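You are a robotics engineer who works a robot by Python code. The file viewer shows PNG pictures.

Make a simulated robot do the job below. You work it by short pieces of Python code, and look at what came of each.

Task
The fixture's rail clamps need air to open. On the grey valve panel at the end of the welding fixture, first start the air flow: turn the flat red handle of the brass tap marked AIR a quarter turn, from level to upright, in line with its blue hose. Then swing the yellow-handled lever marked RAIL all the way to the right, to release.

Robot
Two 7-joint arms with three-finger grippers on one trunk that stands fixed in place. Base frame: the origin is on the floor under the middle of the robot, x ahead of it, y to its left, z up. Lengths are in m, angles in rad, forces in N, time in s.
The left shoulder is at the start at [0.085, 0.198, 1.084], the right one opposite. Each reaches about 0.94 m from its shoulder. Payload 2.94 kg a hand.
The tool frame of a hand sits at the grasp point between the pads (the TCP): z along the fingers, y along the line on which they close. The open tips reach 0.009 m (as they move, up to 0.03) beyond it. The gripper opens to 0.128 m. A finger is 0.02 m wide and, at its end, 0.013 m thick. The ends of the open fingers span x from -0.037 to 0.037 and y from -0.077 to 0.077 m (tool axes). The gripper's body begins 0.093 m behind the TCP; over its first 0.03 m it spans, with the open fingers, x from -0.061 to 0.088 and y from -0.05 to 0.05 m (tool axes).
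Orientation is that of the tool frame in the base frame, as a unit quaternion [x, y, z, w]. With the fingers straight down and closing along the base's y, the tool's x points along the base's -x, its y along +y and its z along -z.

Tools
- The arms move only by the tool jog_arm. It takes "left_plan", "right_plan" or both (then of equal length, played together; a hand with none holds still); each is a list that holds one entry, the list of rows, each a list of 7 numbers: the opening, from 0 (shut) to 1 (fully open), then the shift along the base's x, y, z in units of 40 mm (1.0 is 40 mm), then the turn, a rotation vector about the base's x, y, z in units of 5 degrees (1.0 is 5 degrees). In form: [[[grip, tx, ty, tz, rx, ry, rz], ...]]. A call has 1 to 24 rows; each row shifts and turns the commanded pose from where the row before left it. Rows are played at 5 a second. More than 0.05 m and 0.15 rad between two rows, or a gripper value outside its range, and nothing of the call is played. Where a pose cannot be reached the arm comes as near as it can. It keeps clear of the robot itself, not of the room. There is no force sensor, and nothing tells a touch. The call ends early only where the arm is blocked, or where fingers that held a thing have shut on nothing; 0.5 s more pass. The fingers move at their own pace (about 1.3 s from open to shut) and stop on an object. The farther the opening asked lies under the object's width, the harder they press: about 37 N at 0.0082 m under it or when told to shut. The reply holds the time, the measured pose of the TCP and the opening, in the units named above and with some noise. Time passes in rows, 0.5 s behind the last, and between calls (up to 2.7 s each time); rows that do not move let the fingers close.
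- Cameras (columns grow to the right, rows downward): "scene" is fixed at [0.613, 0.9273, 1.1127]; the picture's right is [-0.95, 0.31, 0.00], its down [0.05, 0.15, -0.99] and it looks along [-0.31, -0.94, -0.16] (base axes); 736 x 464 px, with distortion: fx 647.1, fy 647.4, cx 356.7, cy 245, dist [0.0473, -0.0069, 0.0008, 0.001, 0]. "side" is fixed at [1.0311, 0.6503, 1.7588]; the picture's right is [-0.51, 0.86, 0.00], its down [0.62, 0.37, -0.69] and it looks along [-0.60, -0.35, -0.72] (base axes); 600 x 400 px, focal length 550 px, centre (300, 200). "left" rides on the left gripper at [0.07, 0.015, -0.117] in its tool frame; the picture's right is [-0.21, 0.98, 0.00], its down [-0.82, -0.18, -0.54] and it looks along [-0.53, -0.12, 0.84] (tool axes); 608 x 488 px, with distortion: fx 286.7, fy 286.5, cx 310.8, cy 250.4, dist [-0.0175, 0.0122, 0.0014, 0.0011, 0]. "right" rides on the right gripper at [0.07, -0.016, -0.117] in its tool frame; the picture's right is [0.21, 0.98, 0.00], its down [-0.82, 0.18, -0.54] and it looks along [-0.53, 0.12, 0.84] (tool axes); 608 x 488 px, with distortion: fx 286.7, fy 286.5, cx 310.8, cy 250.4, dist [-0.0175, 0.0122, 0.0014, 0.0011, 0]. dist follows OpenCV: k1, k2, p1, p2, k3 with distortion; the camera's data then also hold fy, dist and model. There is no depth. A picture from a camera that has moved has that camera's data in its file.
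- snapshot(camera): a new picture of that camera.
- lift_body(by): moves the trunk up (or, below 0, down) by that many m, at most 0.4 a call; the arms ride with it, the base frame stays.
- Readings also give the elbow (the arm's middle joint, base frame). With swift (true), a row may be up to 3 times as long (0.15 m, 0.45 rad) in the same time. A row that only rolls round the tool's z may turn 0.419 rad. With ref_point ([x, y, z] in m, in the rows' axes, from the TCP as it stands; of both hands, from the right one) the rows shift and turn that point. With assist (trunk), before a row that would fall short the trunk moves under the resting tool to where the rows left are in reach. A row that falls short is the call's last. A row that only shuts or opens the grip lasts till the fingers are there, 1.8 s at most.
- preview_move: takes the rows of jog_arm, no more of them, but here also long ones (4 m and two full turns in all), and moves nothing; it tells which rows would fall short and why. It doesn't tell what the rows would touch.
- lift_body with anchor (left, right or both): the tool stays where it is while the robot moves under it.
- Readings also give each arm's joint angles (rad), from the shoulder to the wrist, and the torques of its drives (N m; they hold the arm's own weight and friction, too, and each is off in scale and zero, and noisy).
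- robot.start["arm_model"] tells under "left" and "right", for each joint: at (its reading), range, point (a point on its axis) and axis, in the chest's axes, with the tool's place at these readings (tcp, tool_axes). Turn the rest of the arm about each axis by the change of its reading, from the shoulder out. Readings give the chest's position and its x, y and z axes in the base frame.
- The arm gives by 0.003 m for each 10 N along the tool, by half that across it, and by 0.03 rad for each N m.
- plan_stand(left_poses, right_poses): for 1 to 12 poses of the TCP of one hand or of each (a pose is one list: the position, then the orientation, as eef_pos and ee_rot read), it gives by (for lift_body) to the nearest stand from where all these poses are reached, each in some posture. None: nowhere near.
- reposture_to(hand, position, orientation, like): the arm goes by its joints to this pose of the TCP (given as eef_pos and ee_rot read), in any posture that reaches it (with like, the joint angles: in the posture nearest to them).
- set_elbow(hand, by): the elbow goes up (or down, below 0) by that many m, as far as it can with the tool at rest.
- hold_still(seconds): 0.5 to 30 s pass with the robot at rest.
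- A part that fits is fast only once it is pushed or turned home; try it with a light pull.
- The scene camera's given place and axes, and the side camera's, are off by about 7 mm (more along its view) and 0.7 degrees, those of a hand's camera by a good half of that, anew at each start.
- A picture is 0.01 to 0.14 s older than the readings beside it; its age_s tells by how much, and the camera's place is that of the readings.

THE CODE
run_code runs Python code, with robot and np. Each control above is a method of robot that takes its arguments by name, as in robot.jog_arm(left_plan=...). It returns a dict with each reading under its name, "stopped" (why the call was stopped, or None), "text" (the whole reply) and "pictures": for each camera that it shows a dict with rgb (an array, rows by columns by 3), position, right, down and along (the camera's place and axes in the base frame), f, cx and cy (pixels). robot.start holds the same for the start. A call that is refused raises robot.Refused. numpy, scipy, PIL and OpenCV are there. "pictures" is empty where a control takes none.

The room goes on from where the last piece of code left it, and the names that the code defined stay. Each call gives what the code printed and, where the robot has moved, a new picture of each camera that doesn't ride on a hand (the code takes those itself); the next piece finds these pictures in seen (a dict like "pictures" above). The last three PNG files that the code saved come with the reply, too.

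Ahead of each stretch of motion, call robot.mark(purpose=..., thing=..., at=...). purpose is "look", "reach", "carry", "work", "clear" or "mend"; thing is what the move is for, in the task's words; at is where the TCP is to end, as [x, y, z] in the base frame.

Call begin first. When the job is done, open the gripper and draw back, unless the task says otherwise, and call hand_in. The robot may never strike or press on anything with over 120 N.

Request:
begin()

```text
The code runs in /workdir/runs/start0.
t: 0.0
left_eef_pos: [0.3636, 0.5308, 1.0374]
left_ee_rot: [-0.001, 1.0, -0.001, 0.0]
left_opening: 0.1279
left_joint angles: [-0.473, 1.518, 1.538, 1.838, 1.789, -2.011, 0.195]
left_joint torques: [2.28, 9.1, 8.66, -1.19, -0.13, -0.19, -0.07]
left_elbow: [0.062, 0.5579, 1.126]
right_eef_pos: [0.5418, 0.0862, 1.1027]
right_ee_rot: [0.0, 1.0, 0.0, 0.0]
right_opening: 0.128
right_joint angles: [2.363, 0.656, -0.958, 1.492, -1.356, 2.011, -1.691]
right_joint torques: [24.12, 4.51, 10.71, 0.42, 0.09, 0.08, -0.02]
right_elbow: [0.4737, -0.2105, 1.1931]
trunk travel left (down, up): [-0.289, 0.258]
chest position: [0.0739, -0.0, 1.0899]
chest axes: [[0.8184, 0.0002, -0.5747], [-0.0002, 1.0, 0.0], [0.5747, 0.0001, 0.8184]]
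at 0 s; pictures: scene, side
```

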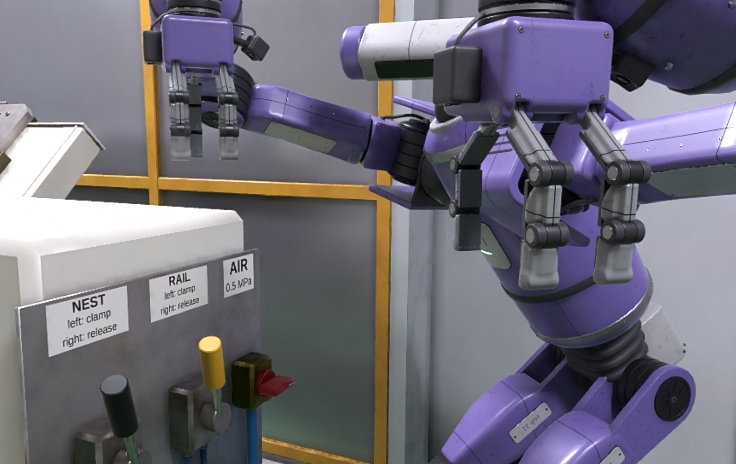

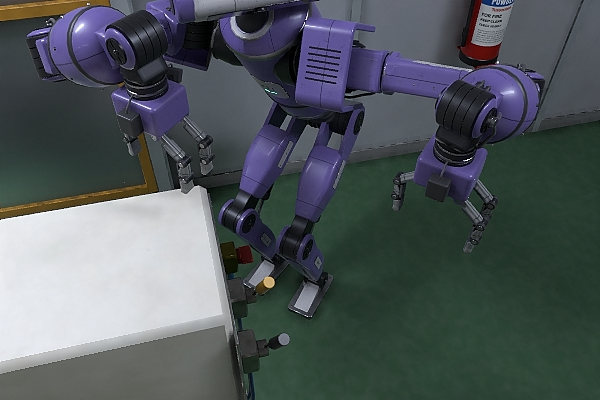

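```python
import cv2, json
from PIL import Image
print(robot.start.keys())
print(robot.start['text'])
print(robot.start['arm_model'])
P={}
for c in ['scene','side','left','right']:
    r=robot.snapshot(camera=c)
    P[c]=r['pictures'][c]
    print(c,{k:v for k,v in P[c].items() if k!='rgb'})
    Image.fromarray(P[c]['rgb']).save(f'{c}0.png')
def crop(img,x0,y0,x1,y1,s,name):
    im=Image.fromarray(img[y0:y1,x0:x1]).resize(((x1-x0)*s,(y1-y0)*s),Image.BICUBIC); im.save(name)
crop(P['scene']['rgb'],0,230,330,464,4,'a.png')
crop(P['side']['rgb'],190,210,330,400,6,'b.png')
Image.fromarray(np.hstack([P['left']['rgb'],P['right']['rgb']])).save('c.png')
```

```text
dict_keys(['stopped', 'text', 't', 'left_eef_pos', 'left_ee_rot', 'left_opening', 'left_joint angles', 'left_joint torques', 'left_elbow', 'right_eef_pos', 'right_ee_rot', 'right_opening', 'right_joint angles', 'right_joint torques', 'right_elbow', 'trunk travel left (down, up)', 'chest position', 'chest axes', 'pictures', 'arm_model'])
t: 0.0
left_eef_pos: [0.3636, 0.5308, 1.0374]
left_ee_rot: [-0.001, 1.0, -0.001, 0.0]
left_opening: 0.1279
left_joint angles: [-0.473, 1.518, 1.538, 1.838, 1.789, -2.011, 0.195]
left_joint torques: [2.28, 9.1, 8.66, -1.19, -0.13, -0.19, -0.07]
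left_elbow: [0.062, 0.5579, 1.126]
right_eef_pos: [0.5418, 0.0862, 1.1027]
right_ee_rot: [0.0, 1.0, 0.0, 0.0]
right_opening: 0.128
right_joint angles: [2.363, 0.656, -0.958, 1.492, -1.356, 2.011, -1.691]
right_joint torques: [24.12, 4.51, 10.71, 0.42, 0.09, 0.08, -0.02]
right_elbow: [0.4737, -0.2105, 1.1931]
trunk travel left (down, up): [-0.289, 0.258]
chest position: [0.0739, -0.0, 1.0899]
chest axes: [[0.8184, 0.0002, -0.5747], [-0.0002, 1.0, 0.0], [0.5747, 0.0001, 0.8184]]
{'left': {'at': [-0.47298, 1.51809, 1.53746, 1.83748, 1.78896, -2.0101, 0.19548], 'range': [[-1.15192, 2.96706], [-0.40143, 2.56563], [-2.56563, 2.56563], [0.03491, 2.51327], [-2.86234, 2.86234], [-2.00713, 2.00713], [-3.00197, 3.00197]], 'point': [[0.02, 0.1256, 0.0], [0.0102, 0.1979, 0.0023], [-0.007, 0.3057, 0.0005], [-0.0328, 0.56, 0.0239], [0.0181, 0.5716, 0.123], [0.1282, 0.5315, 0.3191], [0.1599, 0.5315, 0.2741]], 'axis': [[0.0, -0.9553, -0.2955], [0.8902, 0.1346, -0.4352], [0.1574, -0.9874, 0.0165], [0.8755, 0.1318, -0.465], [-0.4823, 0.1757, -0.8582], [-0.1589, -0.981, -0.1116], [-0.5746, 0.0, 0.8184]], 'slides': [False, False, False, False, False, False, False], 'tcp': [0.265, 0.5315, 0.1243], 'tool_axes': [[-0.8184, -0.0001, -0.5746], [-0.0001, 1.0, -0.0001], [0.5746, 0.0, -0.8184]]}, 'right': {'at': [2.36248, 0.65589, -0.95853, 1.49208, -1.3556, 2.00992, -1.69087], 'range': [[-1.15192, 2.96706], [-0.40143, 2.56563], [-2.56563, 2.56563], [0.03491, 2.51327], [-2.86234, 2.86234], [-2.00713, 2.00713], [-3.00197, 3.00197]], 'point': [[0.02, -0.1256, 0.0], [0.0352, -0.1877, 0.0353], [0.1071, -0.2025, 0.1161], [0.2684, -0.2086, 0.3157], [0.2726, -0.1185, 0.382], [0.237, 0.0869, 0.4757], [0.2686, 0.0869, 0.4307]], 'axis': [[0.0, -0.9553, 0.2955], [0.7115, -0.2076, -0.6713], [0.6586, -0.1358, 0.7401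], [-0.723, -0.3868, 0.5724], [-0.1561, 0.8986, 0.4101], [-0.8119, 0.1197, -0.5714], [0.5756, 0.0, -0.8178]], 'slides': [False, False, False, False, False, False, False], 'tcp': [0.3739, 0.0869, 0.2811], 'tool_axes': [[-0.8178, -0.0002, -0.5756], [-0.0001, 1.0, -0.0001], [0.5756, 0.0, -0.8178]]}}
scene {'position': array([0.613 , 0.9273, 1.1127]), 'right': array([-0.9494,  0.314 ,  0.    ]), 'down': array([ 0.0506,  0.1529, -0.9869]), 'along': array([-0.3099, -0.937 , -0.161 ]), 'f': 647.1, 'cx': 356.7, 'cy': 245.0, 'fy': 647.4, 'dist': array([ 0.0473, -0.0069,  0.0008,  0.001 ,  0.    ]), 'model': 'radial', 'age_s': 0.038}
side {'position': array([1.0311, 0.6503, 1.7588]), 'right': array([-0.5078,  0.8615,  0.    ]), 'down': array([ 0.621 ,  0.3661, -0.6931]), 'along': array([-0.597 , -0.3519, -0.7209]), 'f': 549.5, 'cx': 300.0, 'cy': 200.0, 'age_s': 0.014}
left {'position': array([0.2933, 0.5472, 1.1537]), 'right': array([2.137e-01, 9.769e-01, 8.000e-04]), 'down': array([ 0.8222, -0.1804,  0.5398]), 'along': array([ 0.5276, -0.1147, -0.8418]), 'f': 286.7, 'cx': 310.8, 'cy': 250.4, 'fy': 286.5, 'dist': array([-0.0175,  0.0122,  0.0014,  0.0011,  0.    ]), 'model': 'radial', 'age_s': 0.033}
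right {'position': array([0.4725, 0.071 , 1.2203]), 'right': array([-2.147e-01,  9.766e-01,  6.000e-04]), 'down': array([0.8211, 0.1802, 0.5416]), 'along': array([ 0.5288,  0.1168, -0.8406]), 'f': 286.7, 'cx': 310.8, 'cy': 250.4, 'fy': 286.5, 'dist': array([-0.0175,  0.0122,  0.0014,  0.0011,  0.    ]), 'model': 'radial', 'age_s': 0.023}
at 0 s; pictures: a.png, b.png, c.png
```

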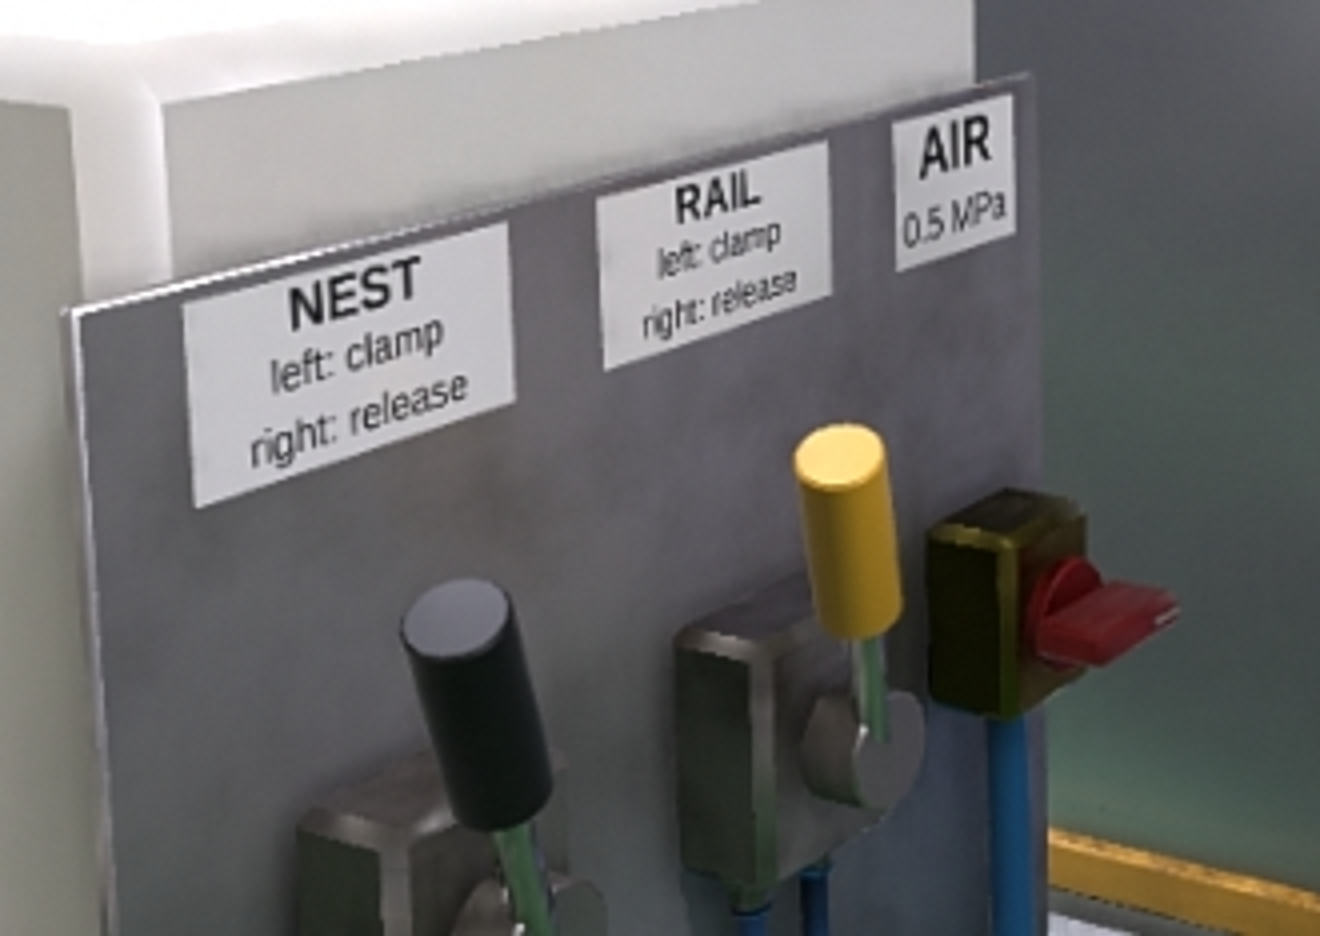

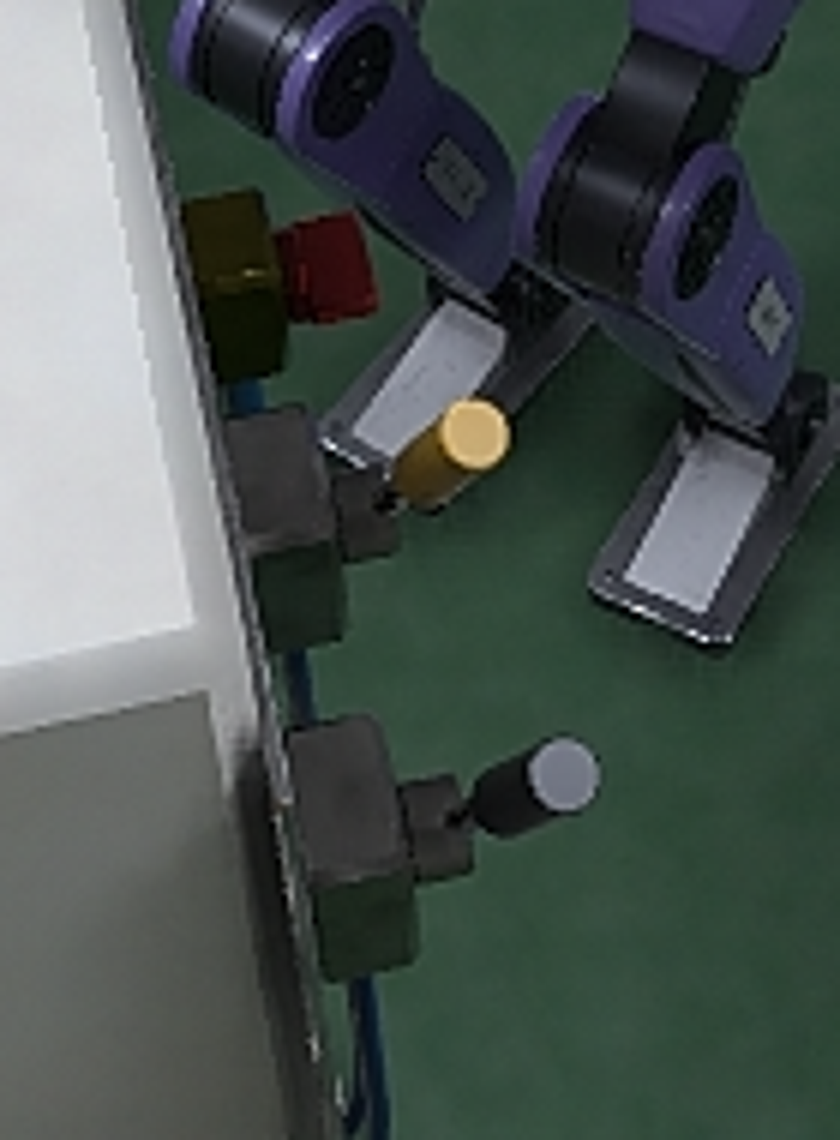

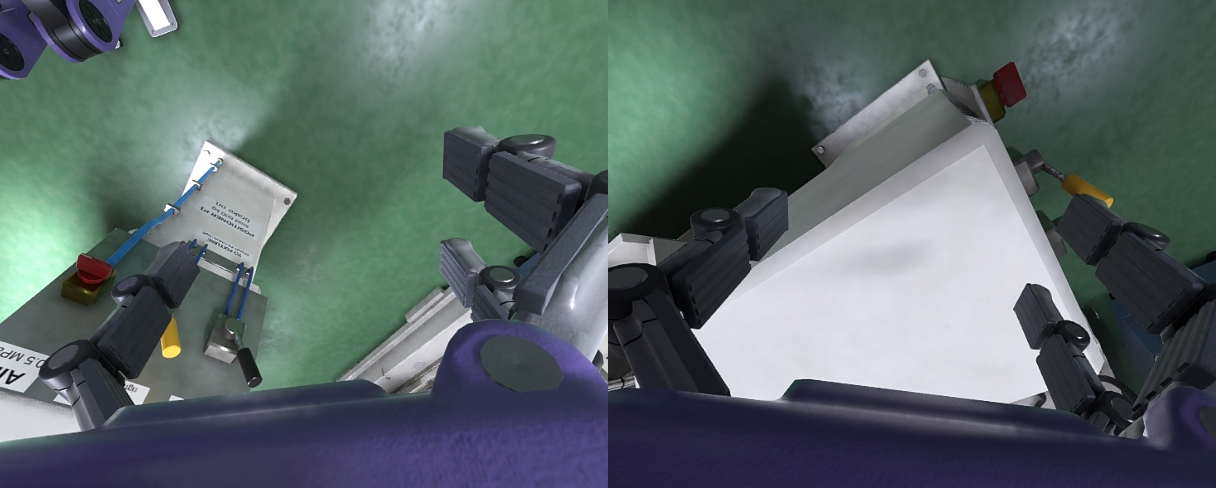

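```python
crop(P['left']['rgb'],0,210,290,430,5,'a.png')
crop(P['right']['rgb'],330,40,530,250,6,'b.png')
crop(P['scene']['rgb'],155,320,315,464,8,'c.png')
```

```text
at 0 s; pictures: a.png, b.png, c.png
```

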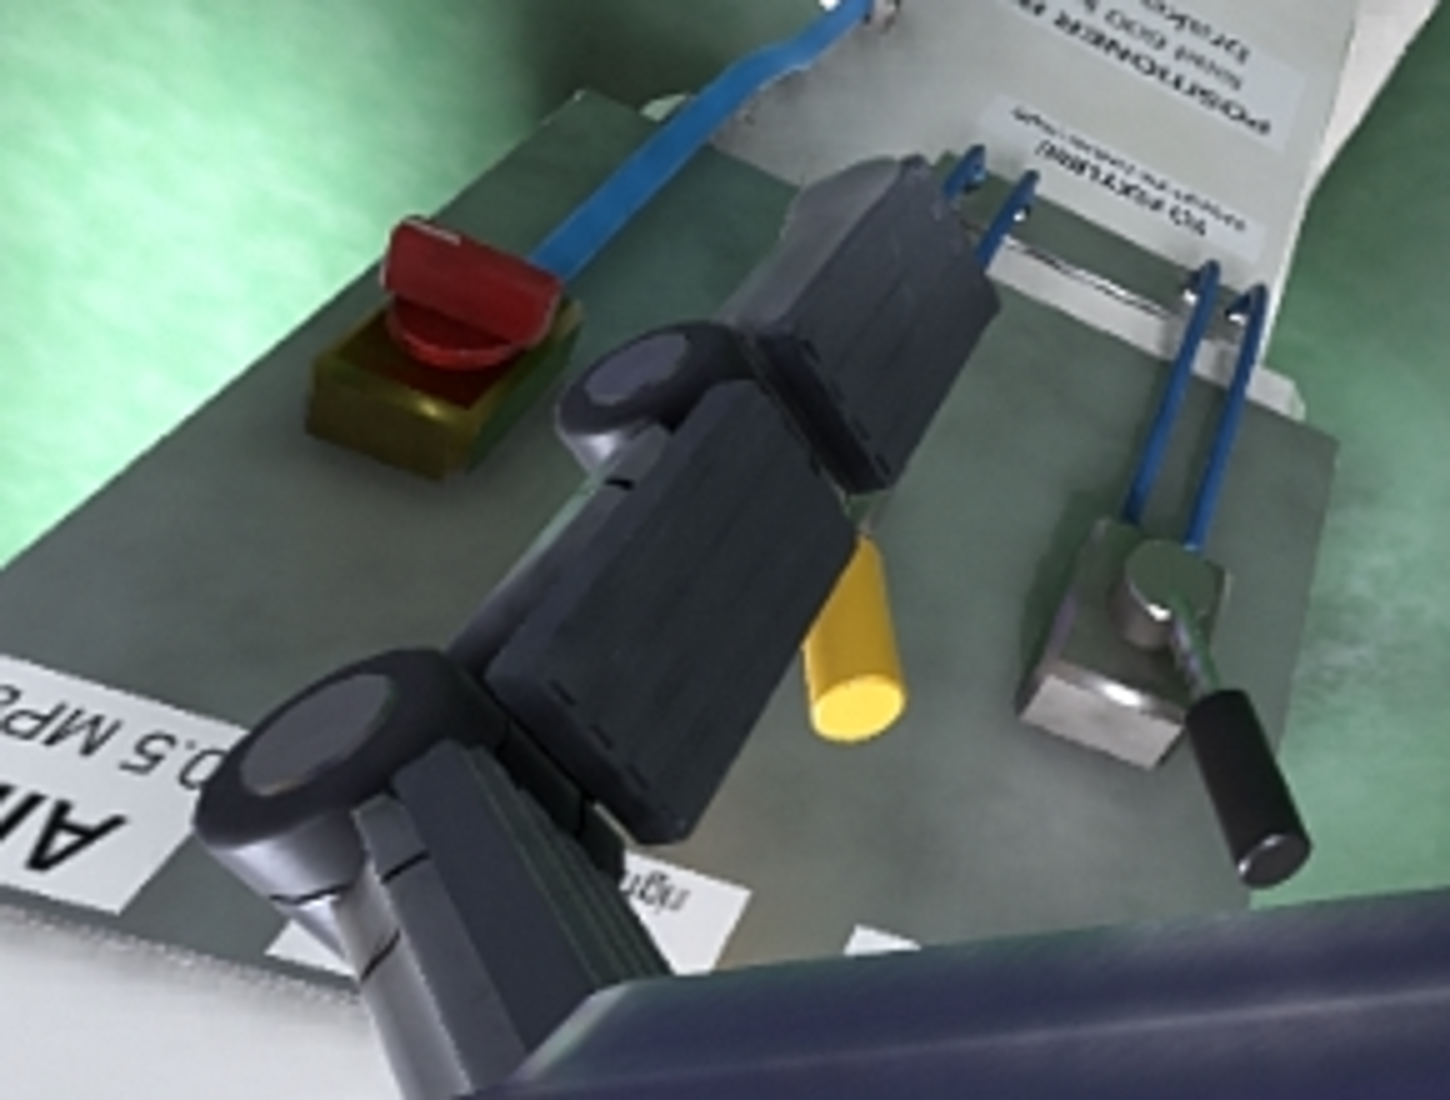

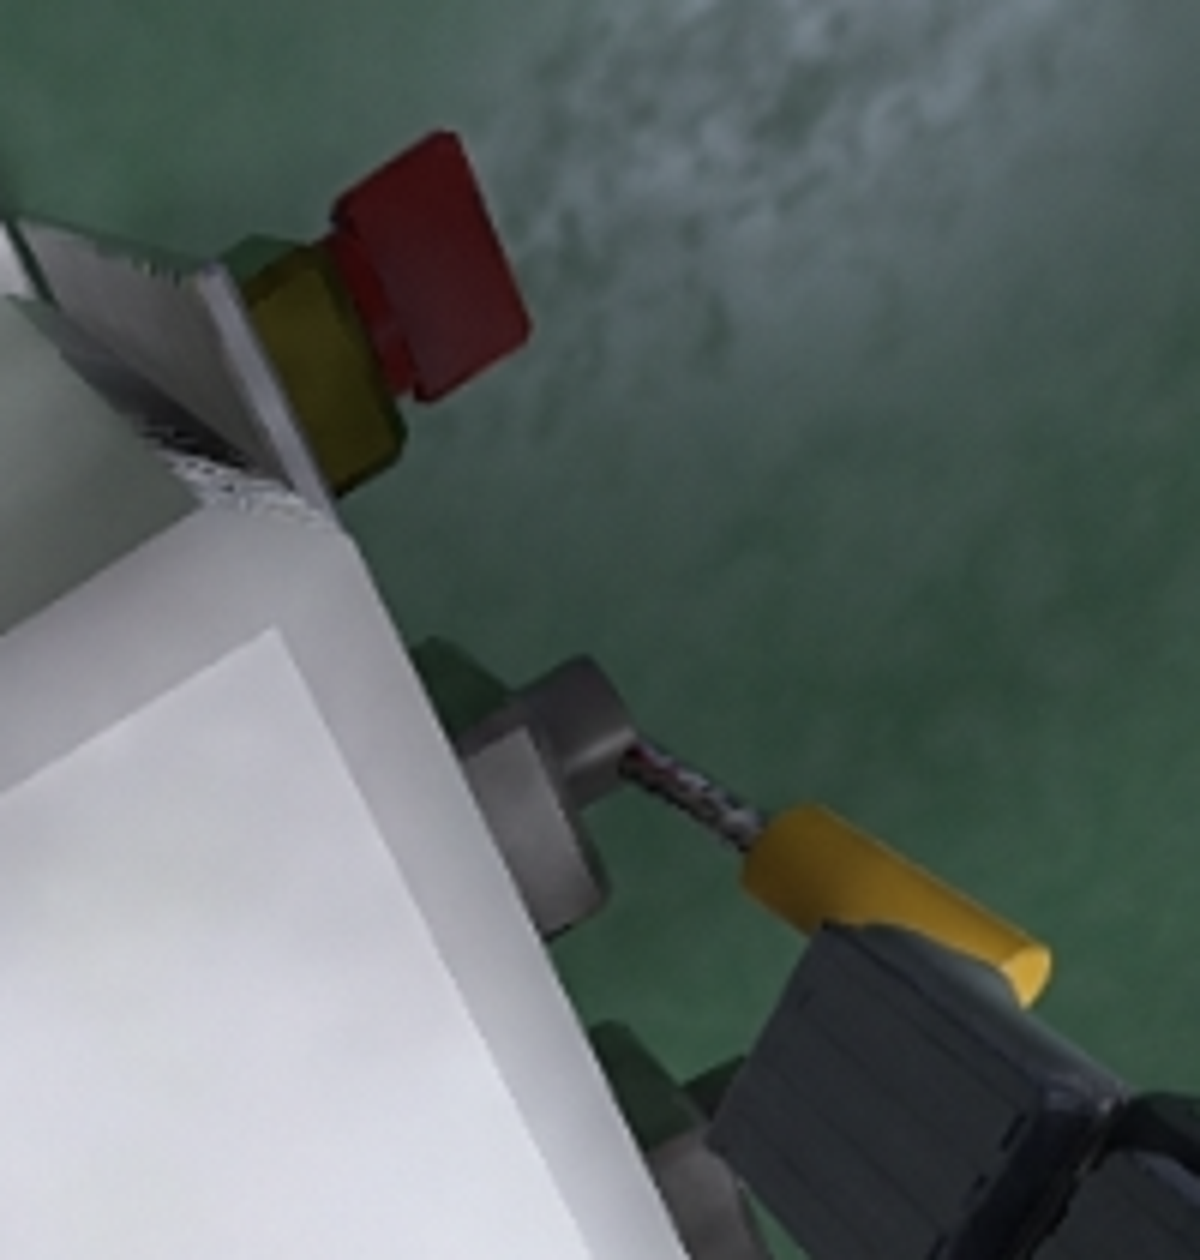

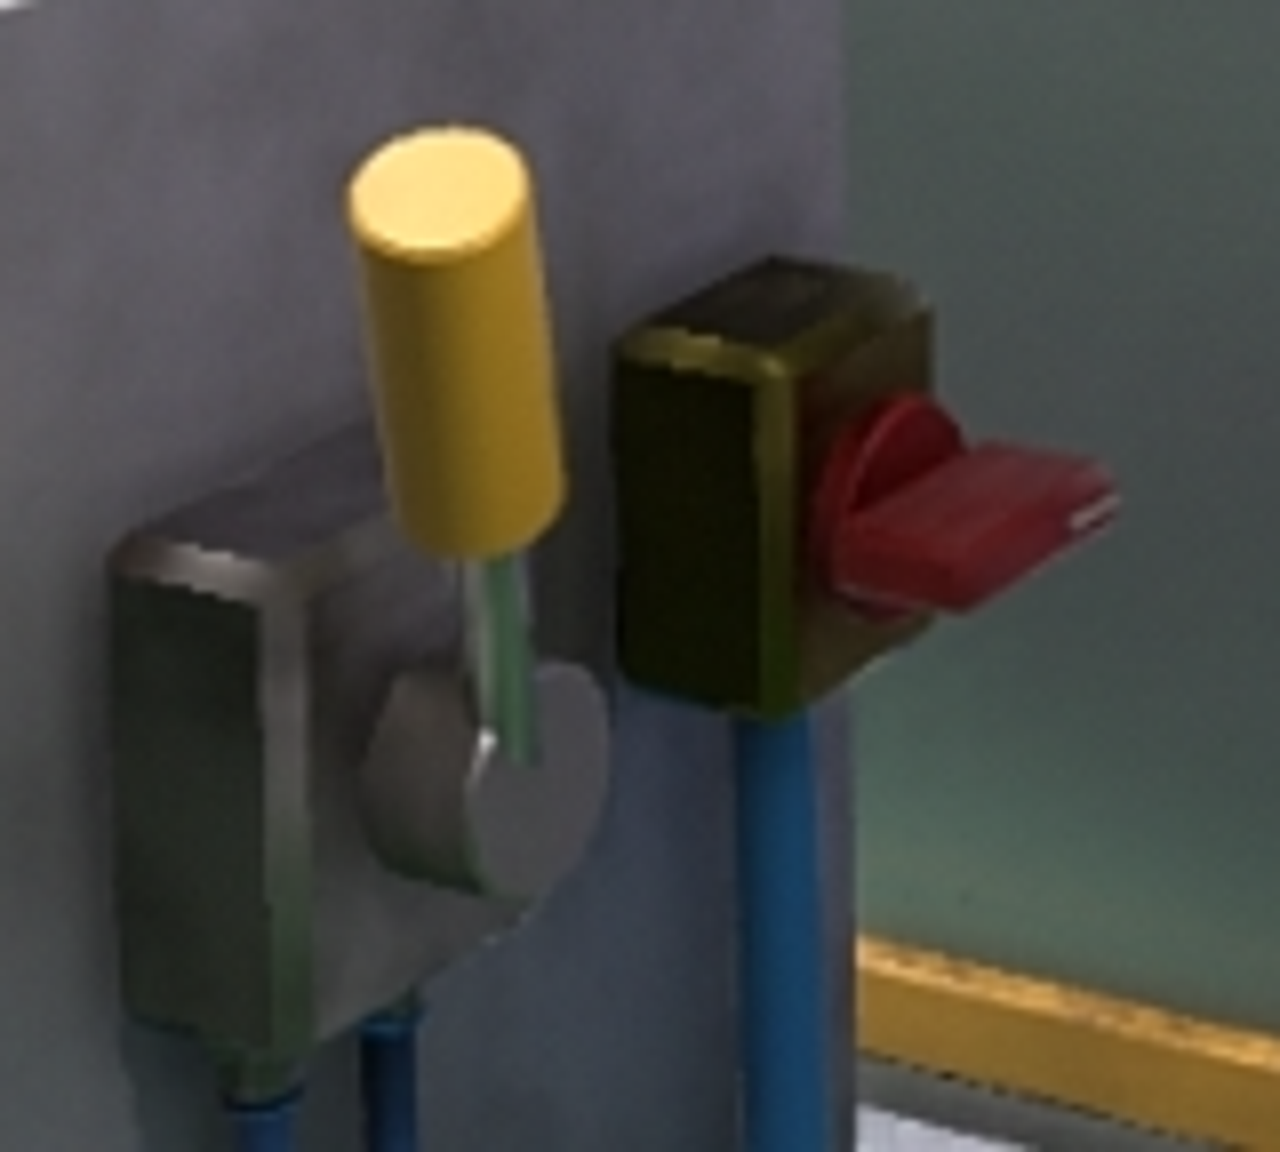

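```python
from scipy.spatial.transform import Rotation as R
from scipy.optimize import least_squares
def K(c): return np.array([[c['f'],0,c['cx']],[0,c.get('fy',c['f']),c['cy']],[0,0,1]])
def D(c): return np.array(c.get('dist',np.zeros(5)),float)
def Rc(c): 
    M=np.array([c['right'],c['down'],c['along']]).T
    return R.from_matrix(M).as_matrix()
def ray(c,uv):
    p=cv2.undistortPoints(np.array([[uv]],float),K(c),D(c))[0,0]
    d=Rc(c)@np.array([p[0],p[1],1]); return np.array(c['position']),d/np.linalg.norm(d)
def proj(c,X):
    X=np.atleast_2d(X); Y=(X-c['position'])@Rc(c)
    return cv2.projectPoints(Y,np.zeros(3),np.zeros(3),K(c),D(c))[0][:,0]
def tri(obs,PP=None):
    PP=PP or P
    A=np.zeros((3,3));b=np.zeros(3)
    for k,uv in obs.items():
        o,d=ray(PP[k],uv); M=np.eye(3)-np.outer(d,d); A+=M;b+=M@o
    X=np.linalg.solve(A,b)
    return X,{k:np.round(proj(PP[k],X)[0]-uv,1) for k,uv in obs.items()}
S8=lambda x,y:(155+x/8,320+y/8)
S4=lambda x,y:(x/4,230+y/4)
SD=lambda x,y:(190+x/6,210+y/6)
L5=lambda x,y:(x/5,210+y/5)
R6=lambda x,y:(330+x/6,40+y/6)
F={
'ytop':dict(scene=S8(440,190),side=SD(475,433),left=L5(858,707),right=R6(1025,975)),
'btop':dict(scene=S4(458,618),side=SD(565,775),left=L5(1275,860)),
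'redfar':dict(scene=S8(1105,468),side=SD(355,210),left=L5(395,225),right=R6(452,125)),
'rednear':dict(scene=S8(955,570),side=SD(378,300),left=L5(560,288),right=R6(535,335)),
'air_bl':dict(scene=S4(897,271),),
'air_tl':dict(scene=S4(893,124),left=L5(121,912)),
'rail_bl':dict(scene=S4(605,371),left=L5(750,891)),
'nest_br':dict(scene=S4(516,401),left=L5(857,926)),
'panel_tr':dict(scene=S4(1033,73),right=R6(222,262)),
'panel_tl':dict(scene=S4(76,312),side=SD(285,805)),
'hub':dict(scene=S8(540,780),right=R6(612,705),side=SD(393,510)),
'ybot':dict(scene=S8(478,490),right=R6(778,848),side=SD(422,478)),
}
X={}
for k,o in F.items():
    if len(o)>1:
        X[k],e=tri(o); print(k,X[k].round(4),e)
```

```text
ytop [0.5531 0.3058 0.9195] {'scene': array([ 4.7, -3.5]), 'side': array([1.4, 4. ]), 'left': array([-3. ,  2.1]), 'right': array([-2.7, -0. ])}
btop [0.6378 0.3889 0.9184] {'scene': array([ 4.5, -2.6]), 'side': array([0.8, 3.7]), 'left': array([-2.5,  1.1])}
redfar [0.4412 0.1754 0.8228] {'scene': array([ 4.7, -2.4]), 'side': array([0.4, 5. ]), 'left': array([-4.4,  2.8]), 'right': array([-0.8, -1.8])}
rednear [0.4712 0.2064 0.8221] {'scene': array([ 4.7, -2.6]), 'side': array([0.8, 5.5]), 'left': array([-4.9,  2.8]), 'right': array([-0.5, -1.8])}
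air_tl [0.526  0.1649 0.9697] {'scene': array([0.5, 1.1]), 'left': array([-0.9,  1.5])}
rail_bl [0.61   0.2506 0.9261] {'scene': array([0.6, 1.1]), 'left': array([-0.4,  1. ])}
nest_br [0.631  0.2722 0.9266] {'scene': array([0.5, 1. ]), 'left': array([-0.3,  0.9])}
panel_tr [0.475  0.1138 0.9755] {'scene': array([ 1.1, -0.1]), 'right': array([-0.9,  1.9])}
panel_tl [0.709  0.3455 0.9773] {'scene': array([ 4.2, -2.5]), 'side': array([-0.6,  2.3])}
hub [0.5384 0.2548 0.822 ] {'scene': array([ 3.9, -4.9]), 'right': array([-0.5, -0.7]), 'side': array([-0.4,  3.4])}
ybot [0.549  0.2776 0.8722] {'scene': array([ 2.5, -4.9]), 'right': array([-0.8, -1.5]), 'side': array([0.1, 3.1])}
at 0 s; pictures: none, as the robot has not moved
```

```python
def adj(c,d):
    c2=dict(c); M=Rc(c)
    M2=M@R.from_rotvec(d[3:]).as_matrix()
    c2['position']=np.array(c['position'])+M@d[:3]
    c2['right'],c2['down'],c2['along']=M2.T
    return c2
cams=['scene','side','left','right']
sig={'scene':[.005,.005,.008,.008,.008,.008],'side':[.005,.005,.008,.008,.008,.008],'left':[.003,.003,.004,.005,.005,.005],'right':[.003,.003,.004,.005,.005,.005]}
keys=list(X)
def res(p):
    r=[]
    C={k:adj(P[k],p[6*i:6*i+6]) for i,k in enumerate(cams)}
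    for i,k in enumerate(cams): r+=list(p[6*i:6*i+6]/sig[k])
    for j,k in enumerate(keys):
        x=p[24+3*j:27+3*j]
        s=1.5 if k in('hub','ybot','panel_tr','panel_tl') else 0.6
        for c,uv in F[k].items(): r+=list((proj(C[c],x)[0]-uv)/s)
    return np.array(r)
p0=np.concatenate([np.zeros(24)]+[X[k] for k in keys])
s=least_squares(res,p0,x_scale=0.01)
print(s.cost); print(s.x[:24].reshape(4,6).round(4))
X1={k:s.x[24+3*j:27+3*j] for j,k in enumerate(keys)}
C1={k:adj(P[k],s.x[6*i:6*i+6]) for i,k in enumerate(cams)}
for k in keys: print(k,X1[k].round(4),tri(F[k],C1)[1])
crop(P['scene']['rgb'],400,0,700,320,4,'a.png')
crop(P['scene']['rgb'],120,0,300,180,6,'b.png')
crop(P['side']['rgb'],370,50,560,270,5,'c.png')
```

```text
11.960433245758962
[[ 0.0028 -0.0024 -0.0099 -0.0016  0.0027 -0.0009]
 [ 0.0021 -0.0003  0.0063 -0.0125 -0.001  -0.0039]
 [-0.0003  0.001   0.0007  0.0002 -0.003  -0.006 ]
 [-0.0014 -0.0001  0.0014  0.003  -0.0033  0.006 ]]
ytop [0.5552 0.3075 0.9168] {'scene': array([ 0.1, -0.3]), 'side': array([ 0.4, -0.3]), 'left': array([ 0.2, -0.3]), 'right': array([-1.1,  0.6])}
btop [0.6404 0.3912 0.9167] {'scene': array([0. , 0.1]), 'side': array([-0.1, -0.1]), 'left': array([0.2, 0. ])}
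redfar [0.4429 0.1766 0.8192] {'scene': array([0.4, 0.1]), 'side': array([-0.2,  0. ]), 'left': array([0.1, 0.1]), 'right': array([ 0.2, -0.1])}
rednear [0.4733 0.2077 0.8181] {'scene': array([ 0.2, -0.1]), 'side': array([-0. ,  0.7]), 'left': array([-0.9,  0.3]), 'right': array([ 0.4, -0.5])}
air_tl [0.5242 0.1698 0.9727] {'scene': array([-0., -0.]), 'left': array([ 0., -0.])}
rail_bl [0.6089 0.2523 0.9278] {'scene': array([-0. , -0.1]), 'left': array([ 0. , -0.1])}
nest_br [0.6302 0.2735 0.9279] {'scene': array([-0. , -0.1]), 'left': array([ 0. , -0.1])}
panel_tr [0.4738 0.1125 0.976 ] {'scene': array([-0.6,  0. ]), 'right': array([ 0.5, -1.2])}
panel_tl [0.7118 0.3519 0.9773] {'scene': array([-0.9,  0.5]), 'side': array([ 0.1, -0.5])}
hub [0.5404 0.257  0.816 ] {'scene': array([-0.1,  0.6]), 'right': array([ 0.9, -0.3]), 'side': array([-0.6, -0.1])}
ybot [0.5509 0.28   0.867 ] {'scene': array([-1.7,  0.6]), 'right': array([ 1., -1.]), 'side': array([-0.2, -0.3])}
at 0 s; pictures: a.png, b.png, c.png
```

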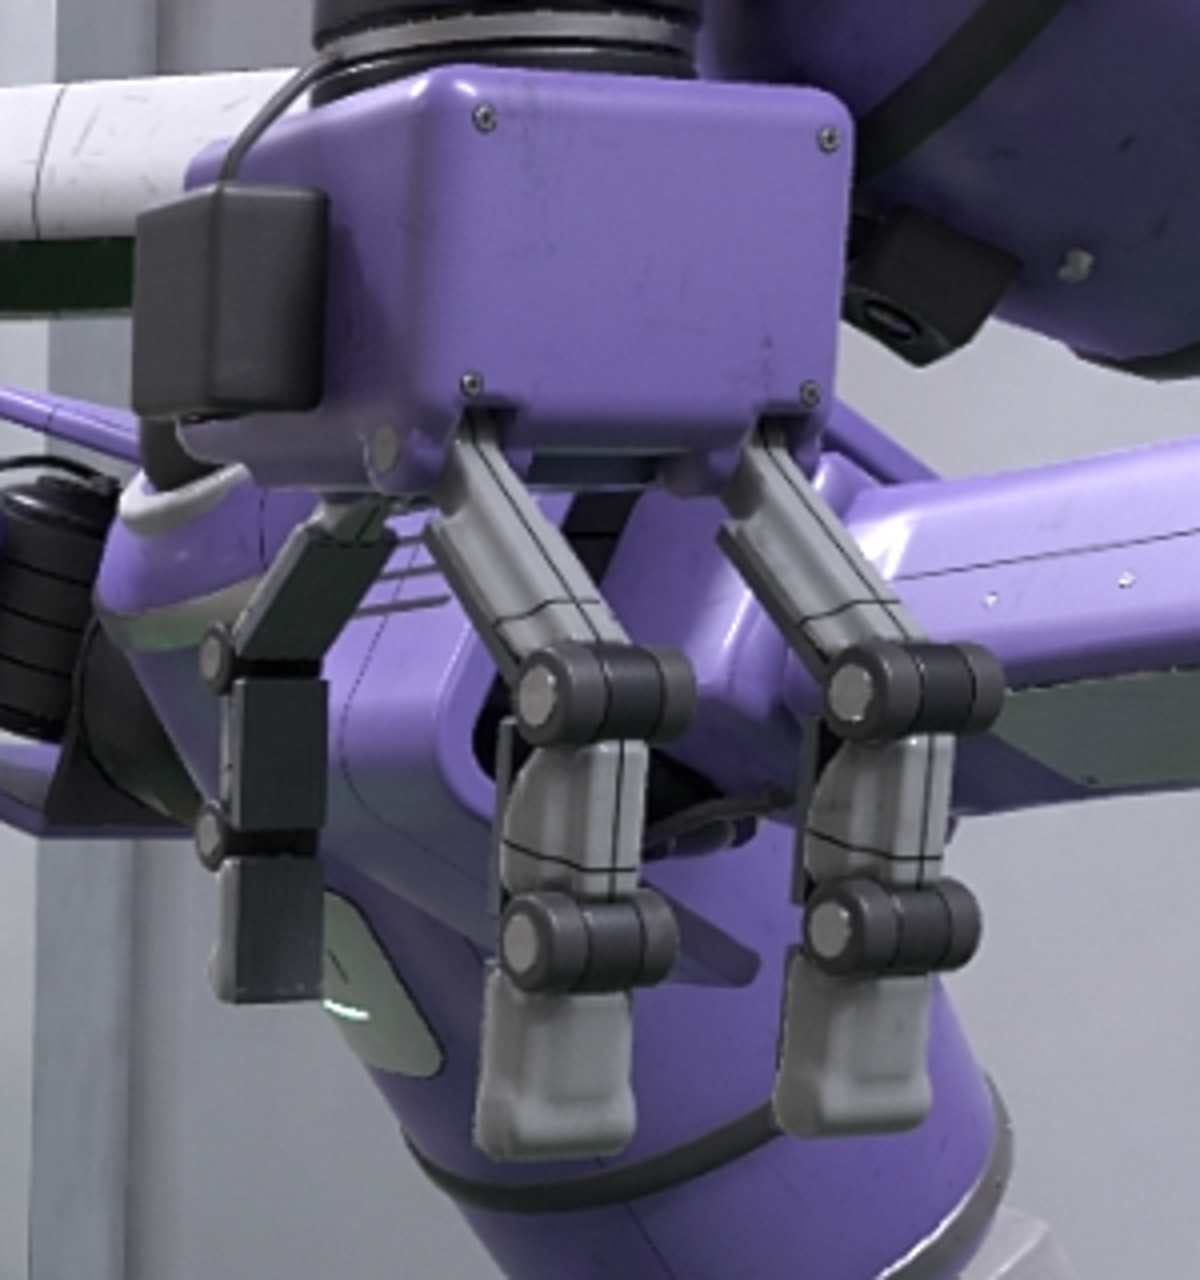

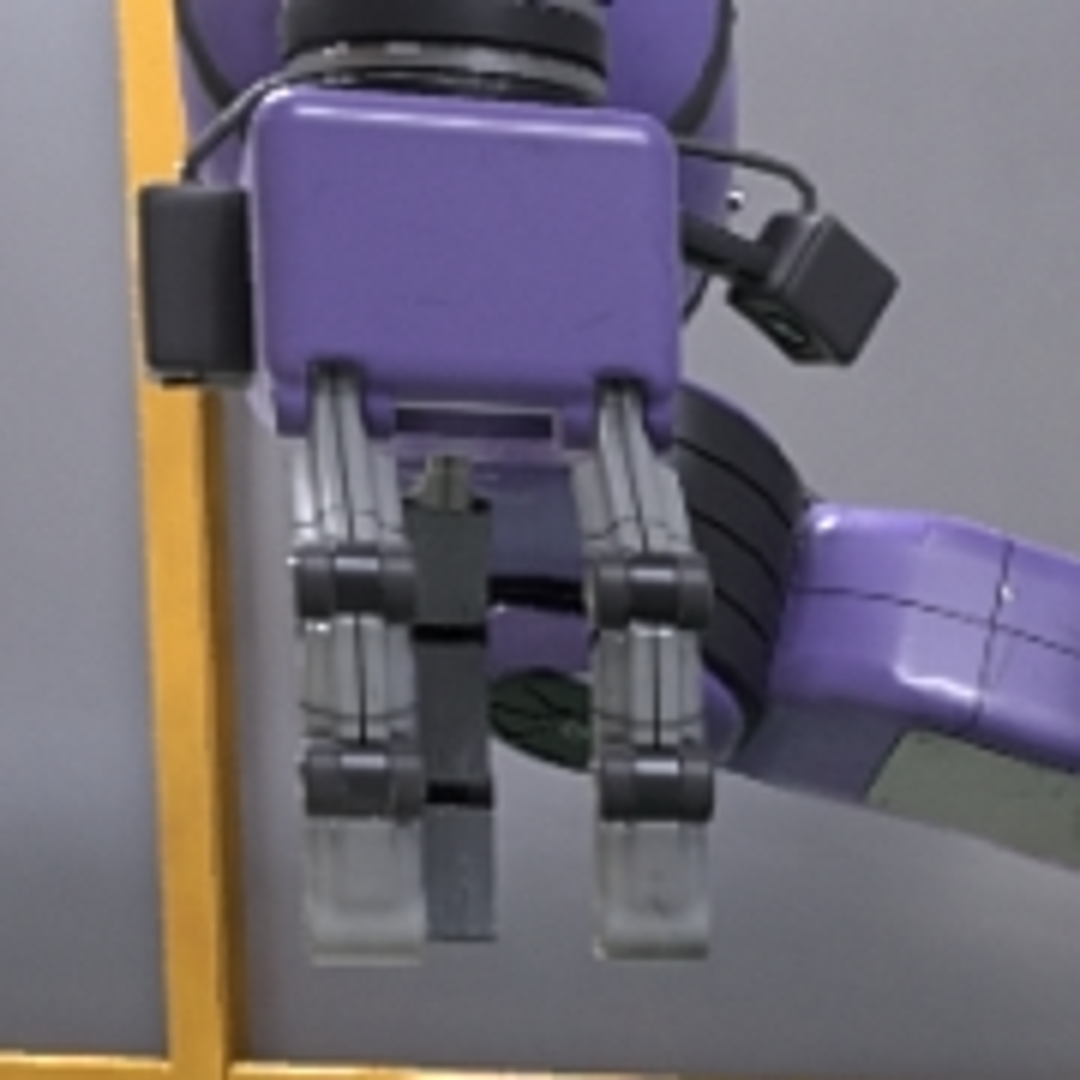

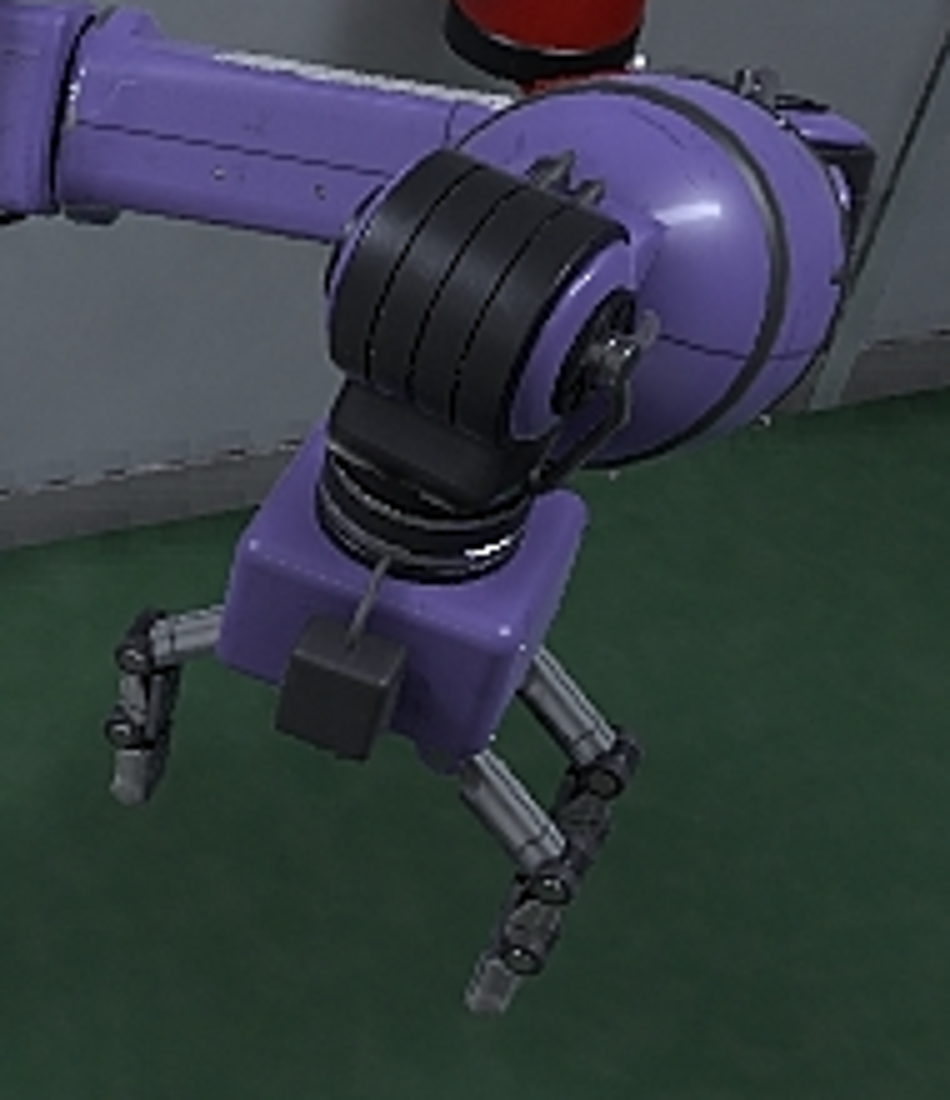

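```python
d=X1['panel_tr']-X1['panel_tl']; d[2]=0; u=d/np.linalg.norm(d); zz=np.array([0,0,1.]); n=np.cross(u,zz)
print(u,n)
for k in keys: print(k,np.round([(X1[k]-X1['panel_tr'])@u,(X1[k]-X1['panel_tr'])@n,X1[k][2]],4))
AM=robot.start['arm_model']['left']
def fk(q,st=robot.start,allp=False):
    Rm=np.eye(3);t=np.zeros(3);pts=[]
    for i in range(7):
        a=np.array(AM['axis'][i]);a/=np.linalg.norm(a);p=np.array(AM['point'][i])
        pts.append(Rm@p+t)
        Ri=R.from_rotvec(a*(q[i]-AM['at'][i])).as_matrix()
        t=t+Rm@(p-Ri@p);Rm=Rm@Ri
    Ch=np.array(st['chest axes']).T;cp=np.array(st['chest position'])
    pos=Ch@(Rm@np.array(AM['tcp'])+t)+cp; Ro=Ch@Rm@np.array(AM['tool_axes']).T
    if allp: return pos,Ro,np.array([Ch@p+cp for p in pts])
    return pos,Ro
print(fk(robot.start['left_joint angles'],allp=True))
def Rtool(phi,pitch=0):
    # phi: direction of tool x, clockwise from up as seen facing the panel
    x=np.cos(phi)*zz+np.sin(phi)*u; z=-n
    M=np.array([x,np.cross(z,x),z]).T
    return R.from_matrix(M)*R.from_rotvec([0,pitch,0])
tap=(X1['redfar']+X1['rednear'])/2-np.array([0,0,0.004])
st=robot.start
p0_=np.array(st['left_eef_pos']);r0=R.from_quat(st['left_ee_rot'])
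def rows_from(p,r,wps):
    rows=[]
    for g,p2,r2 in wps:
        rows.append([float(g)]+list((p2-p)/0.04)+list((r2*r.inv()).as_rotvec()/np.radians(5)))
        p,r=p2,r2
    return [[float(v) for v in x] for x in rows]
hub=X1['hub']
def lev(a,rad=0.085,off=0.03): return hub+rad*(np.cos(a)*zz+np.sin(a)*u)+off*n
dg=np.radians
for name,b in (('A',0),('B',180)):
    w=[(0.4,tap+0.09*n,Rtool(dg(b+90))),(0.4,tap,Rtool(dg(b+90))),(0.4,tap,Rtool(dg(b))),(0.4,tap+0.06*n,Rtool(dg(b))),(0.4,lev(dg(-25),off=0.08),Rtool(dg(b-25))),(0.4,lev(dg(-25)),Rtool(dg(b-25))),(0.4,lev(0),Rtool(dg(b))),(0.4,lev(dg(25)),Rtool(dg(b+25)))]
    for m in (3,8):
        try:
            print(name,m,robot.preview_move(left_plan=[rows_from(p0_,r0,w[:m])])['text'])
        except Exception as e: print(name,e)
```

```text
[-0.70493011 -0.70927677  0.        ] [-0.70927677  0.70493011  0.        ]
ytop [-0.1956  0.0798  0.9168]
btop [-0.3151  0.0783  0.9167]
redfar [-0.0237  0.0671  0.8192]
rednear [-0.0672  0.0675  0.8181]
air_tl [-0.0762  0.0047  0.9727]
rail_bl [-0.1944  0.0027  0.9278]
nest_br [-0.2244  0.0026  0.9279]
panel_tr [0.    0.    0.976]
panel_tl [-0.3375 -0.      0.9773]
hub [-0.1494  0.0546  0.816 ]
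ybot [-0.1732  0.0634  0.867 ]
(array([0.36188437, 0.53149405, 1.03946297]), array([[-1.00000089e+00,  5.75690940e-04, -5.14050254e-04],
       [ 5.93594768e-04,  9.99999794e-01,  4.41299090e-04],
       [ 5.14301159e-04,  3.83557974e-04, -1.00000097e+00]]), array([[0.09024288, 0.125604  , 1.078406  ],
       [0.0835297 , 0.19790221, 1.08592075],
       [0.06838832, 0.30569767, 1.0943283 ],
       [0.06064232, 0.55999334, 1.12831099],
       [0.15923043, 0.57155826, 1.18021044],
       [0.36198169, 0.53138898, 1.27750621],
       [0.36203968, 0.53141325, 1.2224602 ]]))
A 3 every row is in reach
A 8 every row is in reach
B 3 left hand would fall short: row 1, 2, 3 (row 1: joint 4 at its end (1 is at the shoulder); short by 0.231 m and 1.693 rad; another posture of the arm reaches the last pose; with assist the robot looks for a place from which the rows are in reach)
B 8 left hand would fall short: row 1, 2, 3 (row 1: joint 4 at its end (1 is at the shoulder); short by 0.231 m and 1.693 rad; another posture of the arm reaches the last pose; with assist the robot looks for a place from which the rows are in reach)
at 0 s; pictures: scene, side
```

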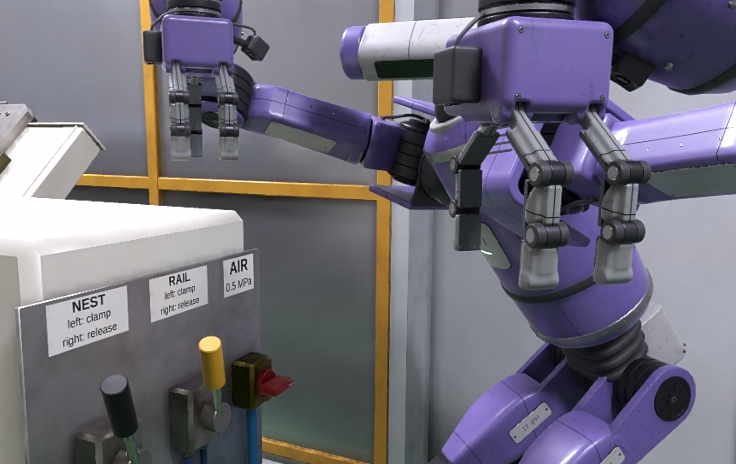

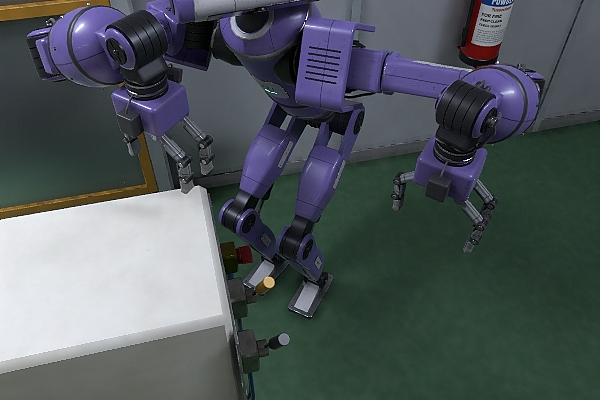

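```python
for uv in [(560,125),(400,160),(200,190),(50,215)]:
    o,d=ray(C1['side'],uv); print(uv,(o-d*o[2]/d[2]).round(2))
def ease(N):
    t=(np.arange(N)+.5)/N; v=np.minimum(1,np.minimum(t,1-t)/0.25); v=np.sin(v*np.pi/2); return np.cumsum(v)/v.sum()
def bez(pts,t):
    pts=[np.array(p,float) for p in pts]
    while len(pts)>1: pts=[a*(1-t)+b*t for a,b in zip(pts,pts[1:])]
    return pts[0]
def path(pts,ra,rb,ga,gb,N):
    rv=(rb*ra.inv()).as_rotvec()
    return [(ga+(gb-ga)*min(1,t*1.3),bez(pts,t),R.from_rotvec(rv*t)*ra) for t in ease(N)]
pre=tap+0.075*n
W=path([p0_,pre+0.10*n+[0,0,0.02],pre],r0,Rtool(dg(90)),1,0.32,18)
rows=rows_from(p0_,r0,W)
a=np.array(rows);print(np.linalg.norm(a[:,1:4],axis=1).max()*.04,np.linalg.norm(a[:,4:],axis=1).max()*dg(5))
print(robot.preview_move(left_plan=[rows])['text'])
for e in (0,180):
    print(e,robot.preview_move(left_plan=[rows_from(p0_,r0,W+[(.3,tap,Rtool(dg(90))),(.3,tap,Rtool(dg(e)))])])['text'])
lo,hi=np.array(AM['range']).T
def ik(p,r,q0):
    f=lambda q:np.concatenate([(fk(q)[0]-p)*100,(R.from_matrix(fk(q)[1])*r.inv()).as_rotvec()*30,(q-q0)*.3])
    return least_squares(f,np.clip(q0,lo+1e-4,hi-1e-4),bounds=(lo,hi)).x
q=np.array(st['left_joint angles'])
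for g,p,r in W[::3]+[W[-1]]:
    q=ik(p,r,q);print(q.round(2),fk(q,allp=True)[2][3].round(2),p.round(3))
```

```text
(560, 125) [-1.5   0.67  0.  ]
(400, 160) [-0.85  0.08  0.  ]
(200, 190) [-0.21 -0.6   0.  ]
(50, 215) [ 0.23 -1.06 -0.  ]
0.03401242689421185 0.11629907307205636
every row is in reach
0 every row is in reach
180 every row is in reach
[-0.47  1.51  1.52  1.85  1.8  -1.99  0.22] [0.06 0.56 1.13] [0.363 0.526 1.033]
[-0.43  1.36  1.38  2.03  1.93 -1.75  0.37] [0.02 0.56 1.09] [0.357 0.465 0.977]
[-0.34  1.14  1.16  2.2   1.98 -1.45  0.46] [-0.03  0.54  1.02] [0.355 0.393 0.914]
[-0.24  0.9   0.91  2.29  1.96 -1.22  0.45] [-0.07  0.5   0.94] [0.362 0.333 0.866]
[-0.14  0.63  0.69  2.3   1.95 -1.07  0.35] [-0.09  0.43  0.86] [0.378 0.285 0.833]
[-0.05  0.39  0.55  2.23  2.01 -1.    0.22] [-0.09  0.35  0.8 ] [0.399 0.252 0.817]
[-0.02  0.33  0.53  2.21  2.03 -0.99  0.18] [-0.09  0.33  0.79] [0.405 0.245 0.815]
at 0 s; pictures: scene, side
```

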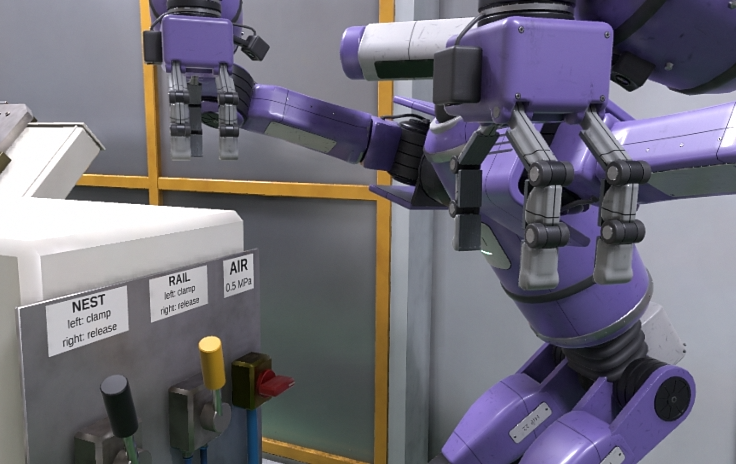

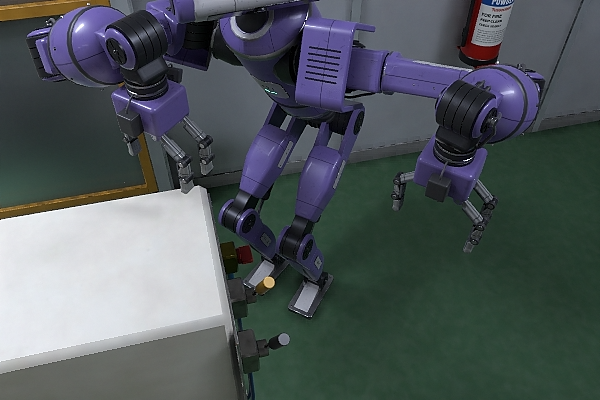

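```python
robot.mark(purpose='reach',thing='flat red handle of the AIR tap',at=[float(v) for v in tap])
o1=robot.jog_arm(left_plan=[rows]); print(o1['text'])
cp,cr=W[-1][1],W[-1][2]
LOG=[]
def shots(o):
    S={c:robot.snapshot(camera=c)['pictures'][c] for c in cams}
    LOG.append((o,S)); return S
S1=shots(o1)
crop(S1['left']['rgb'],0,0,608,488,2,'a.png')
crop(S1['right']['rgb'],330,0,608,250,4,'b.png')
crop(S1['scene']['rgb'],155,290,455,464,4,'c.png')
```

```text
t: 4.0
left_eef_pos: [0.4057, 0.2457, 0.8138]
left_ee_rot: [-0.271, 0.655, -0.652, 0.27]
left_opening: 0.0407
left_joint angles: [-0.108, 0.501, 0.429, 2.213, 2.194, -0.815, 0.058]
left_joint torques: [-3.63, 8.1, 5.02, 9.12, 1.14, -0.01, -0.01]
left_elbow: [-0.1007, 0.3846, 0.8268]
right_eef_pos: [0.5417, 0.0861, 1.1028]
right_ee_rot: [0.0, 1.0, 0.0, 0.0]
right_opening: 0.128
right_joint angles: [2.363, 0.656, -0.958, 1.492, -1.356, 2.011, -1.691]
right_joint torques: [23.83, 4.91, 9.23, -1.23, 0.05, -0.01, -0.07]
right_elbow: [0.4773, -0.2088, 1.1909]
left joints allow a turn about the tool's z of: [3.316, -3.491]
trunk travel left (down, up): [-0.289, 0.258]
chest position: [0.0739, -0.0001, 1.0896]
chest axes: [[0.8183, 0.0, -0.5748], [0.0, 1.0, 0.0], [0.5748, 0.0, 0.8183]]
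at 4 s; pictures: scene, side, a.png, b.png, c.png
```

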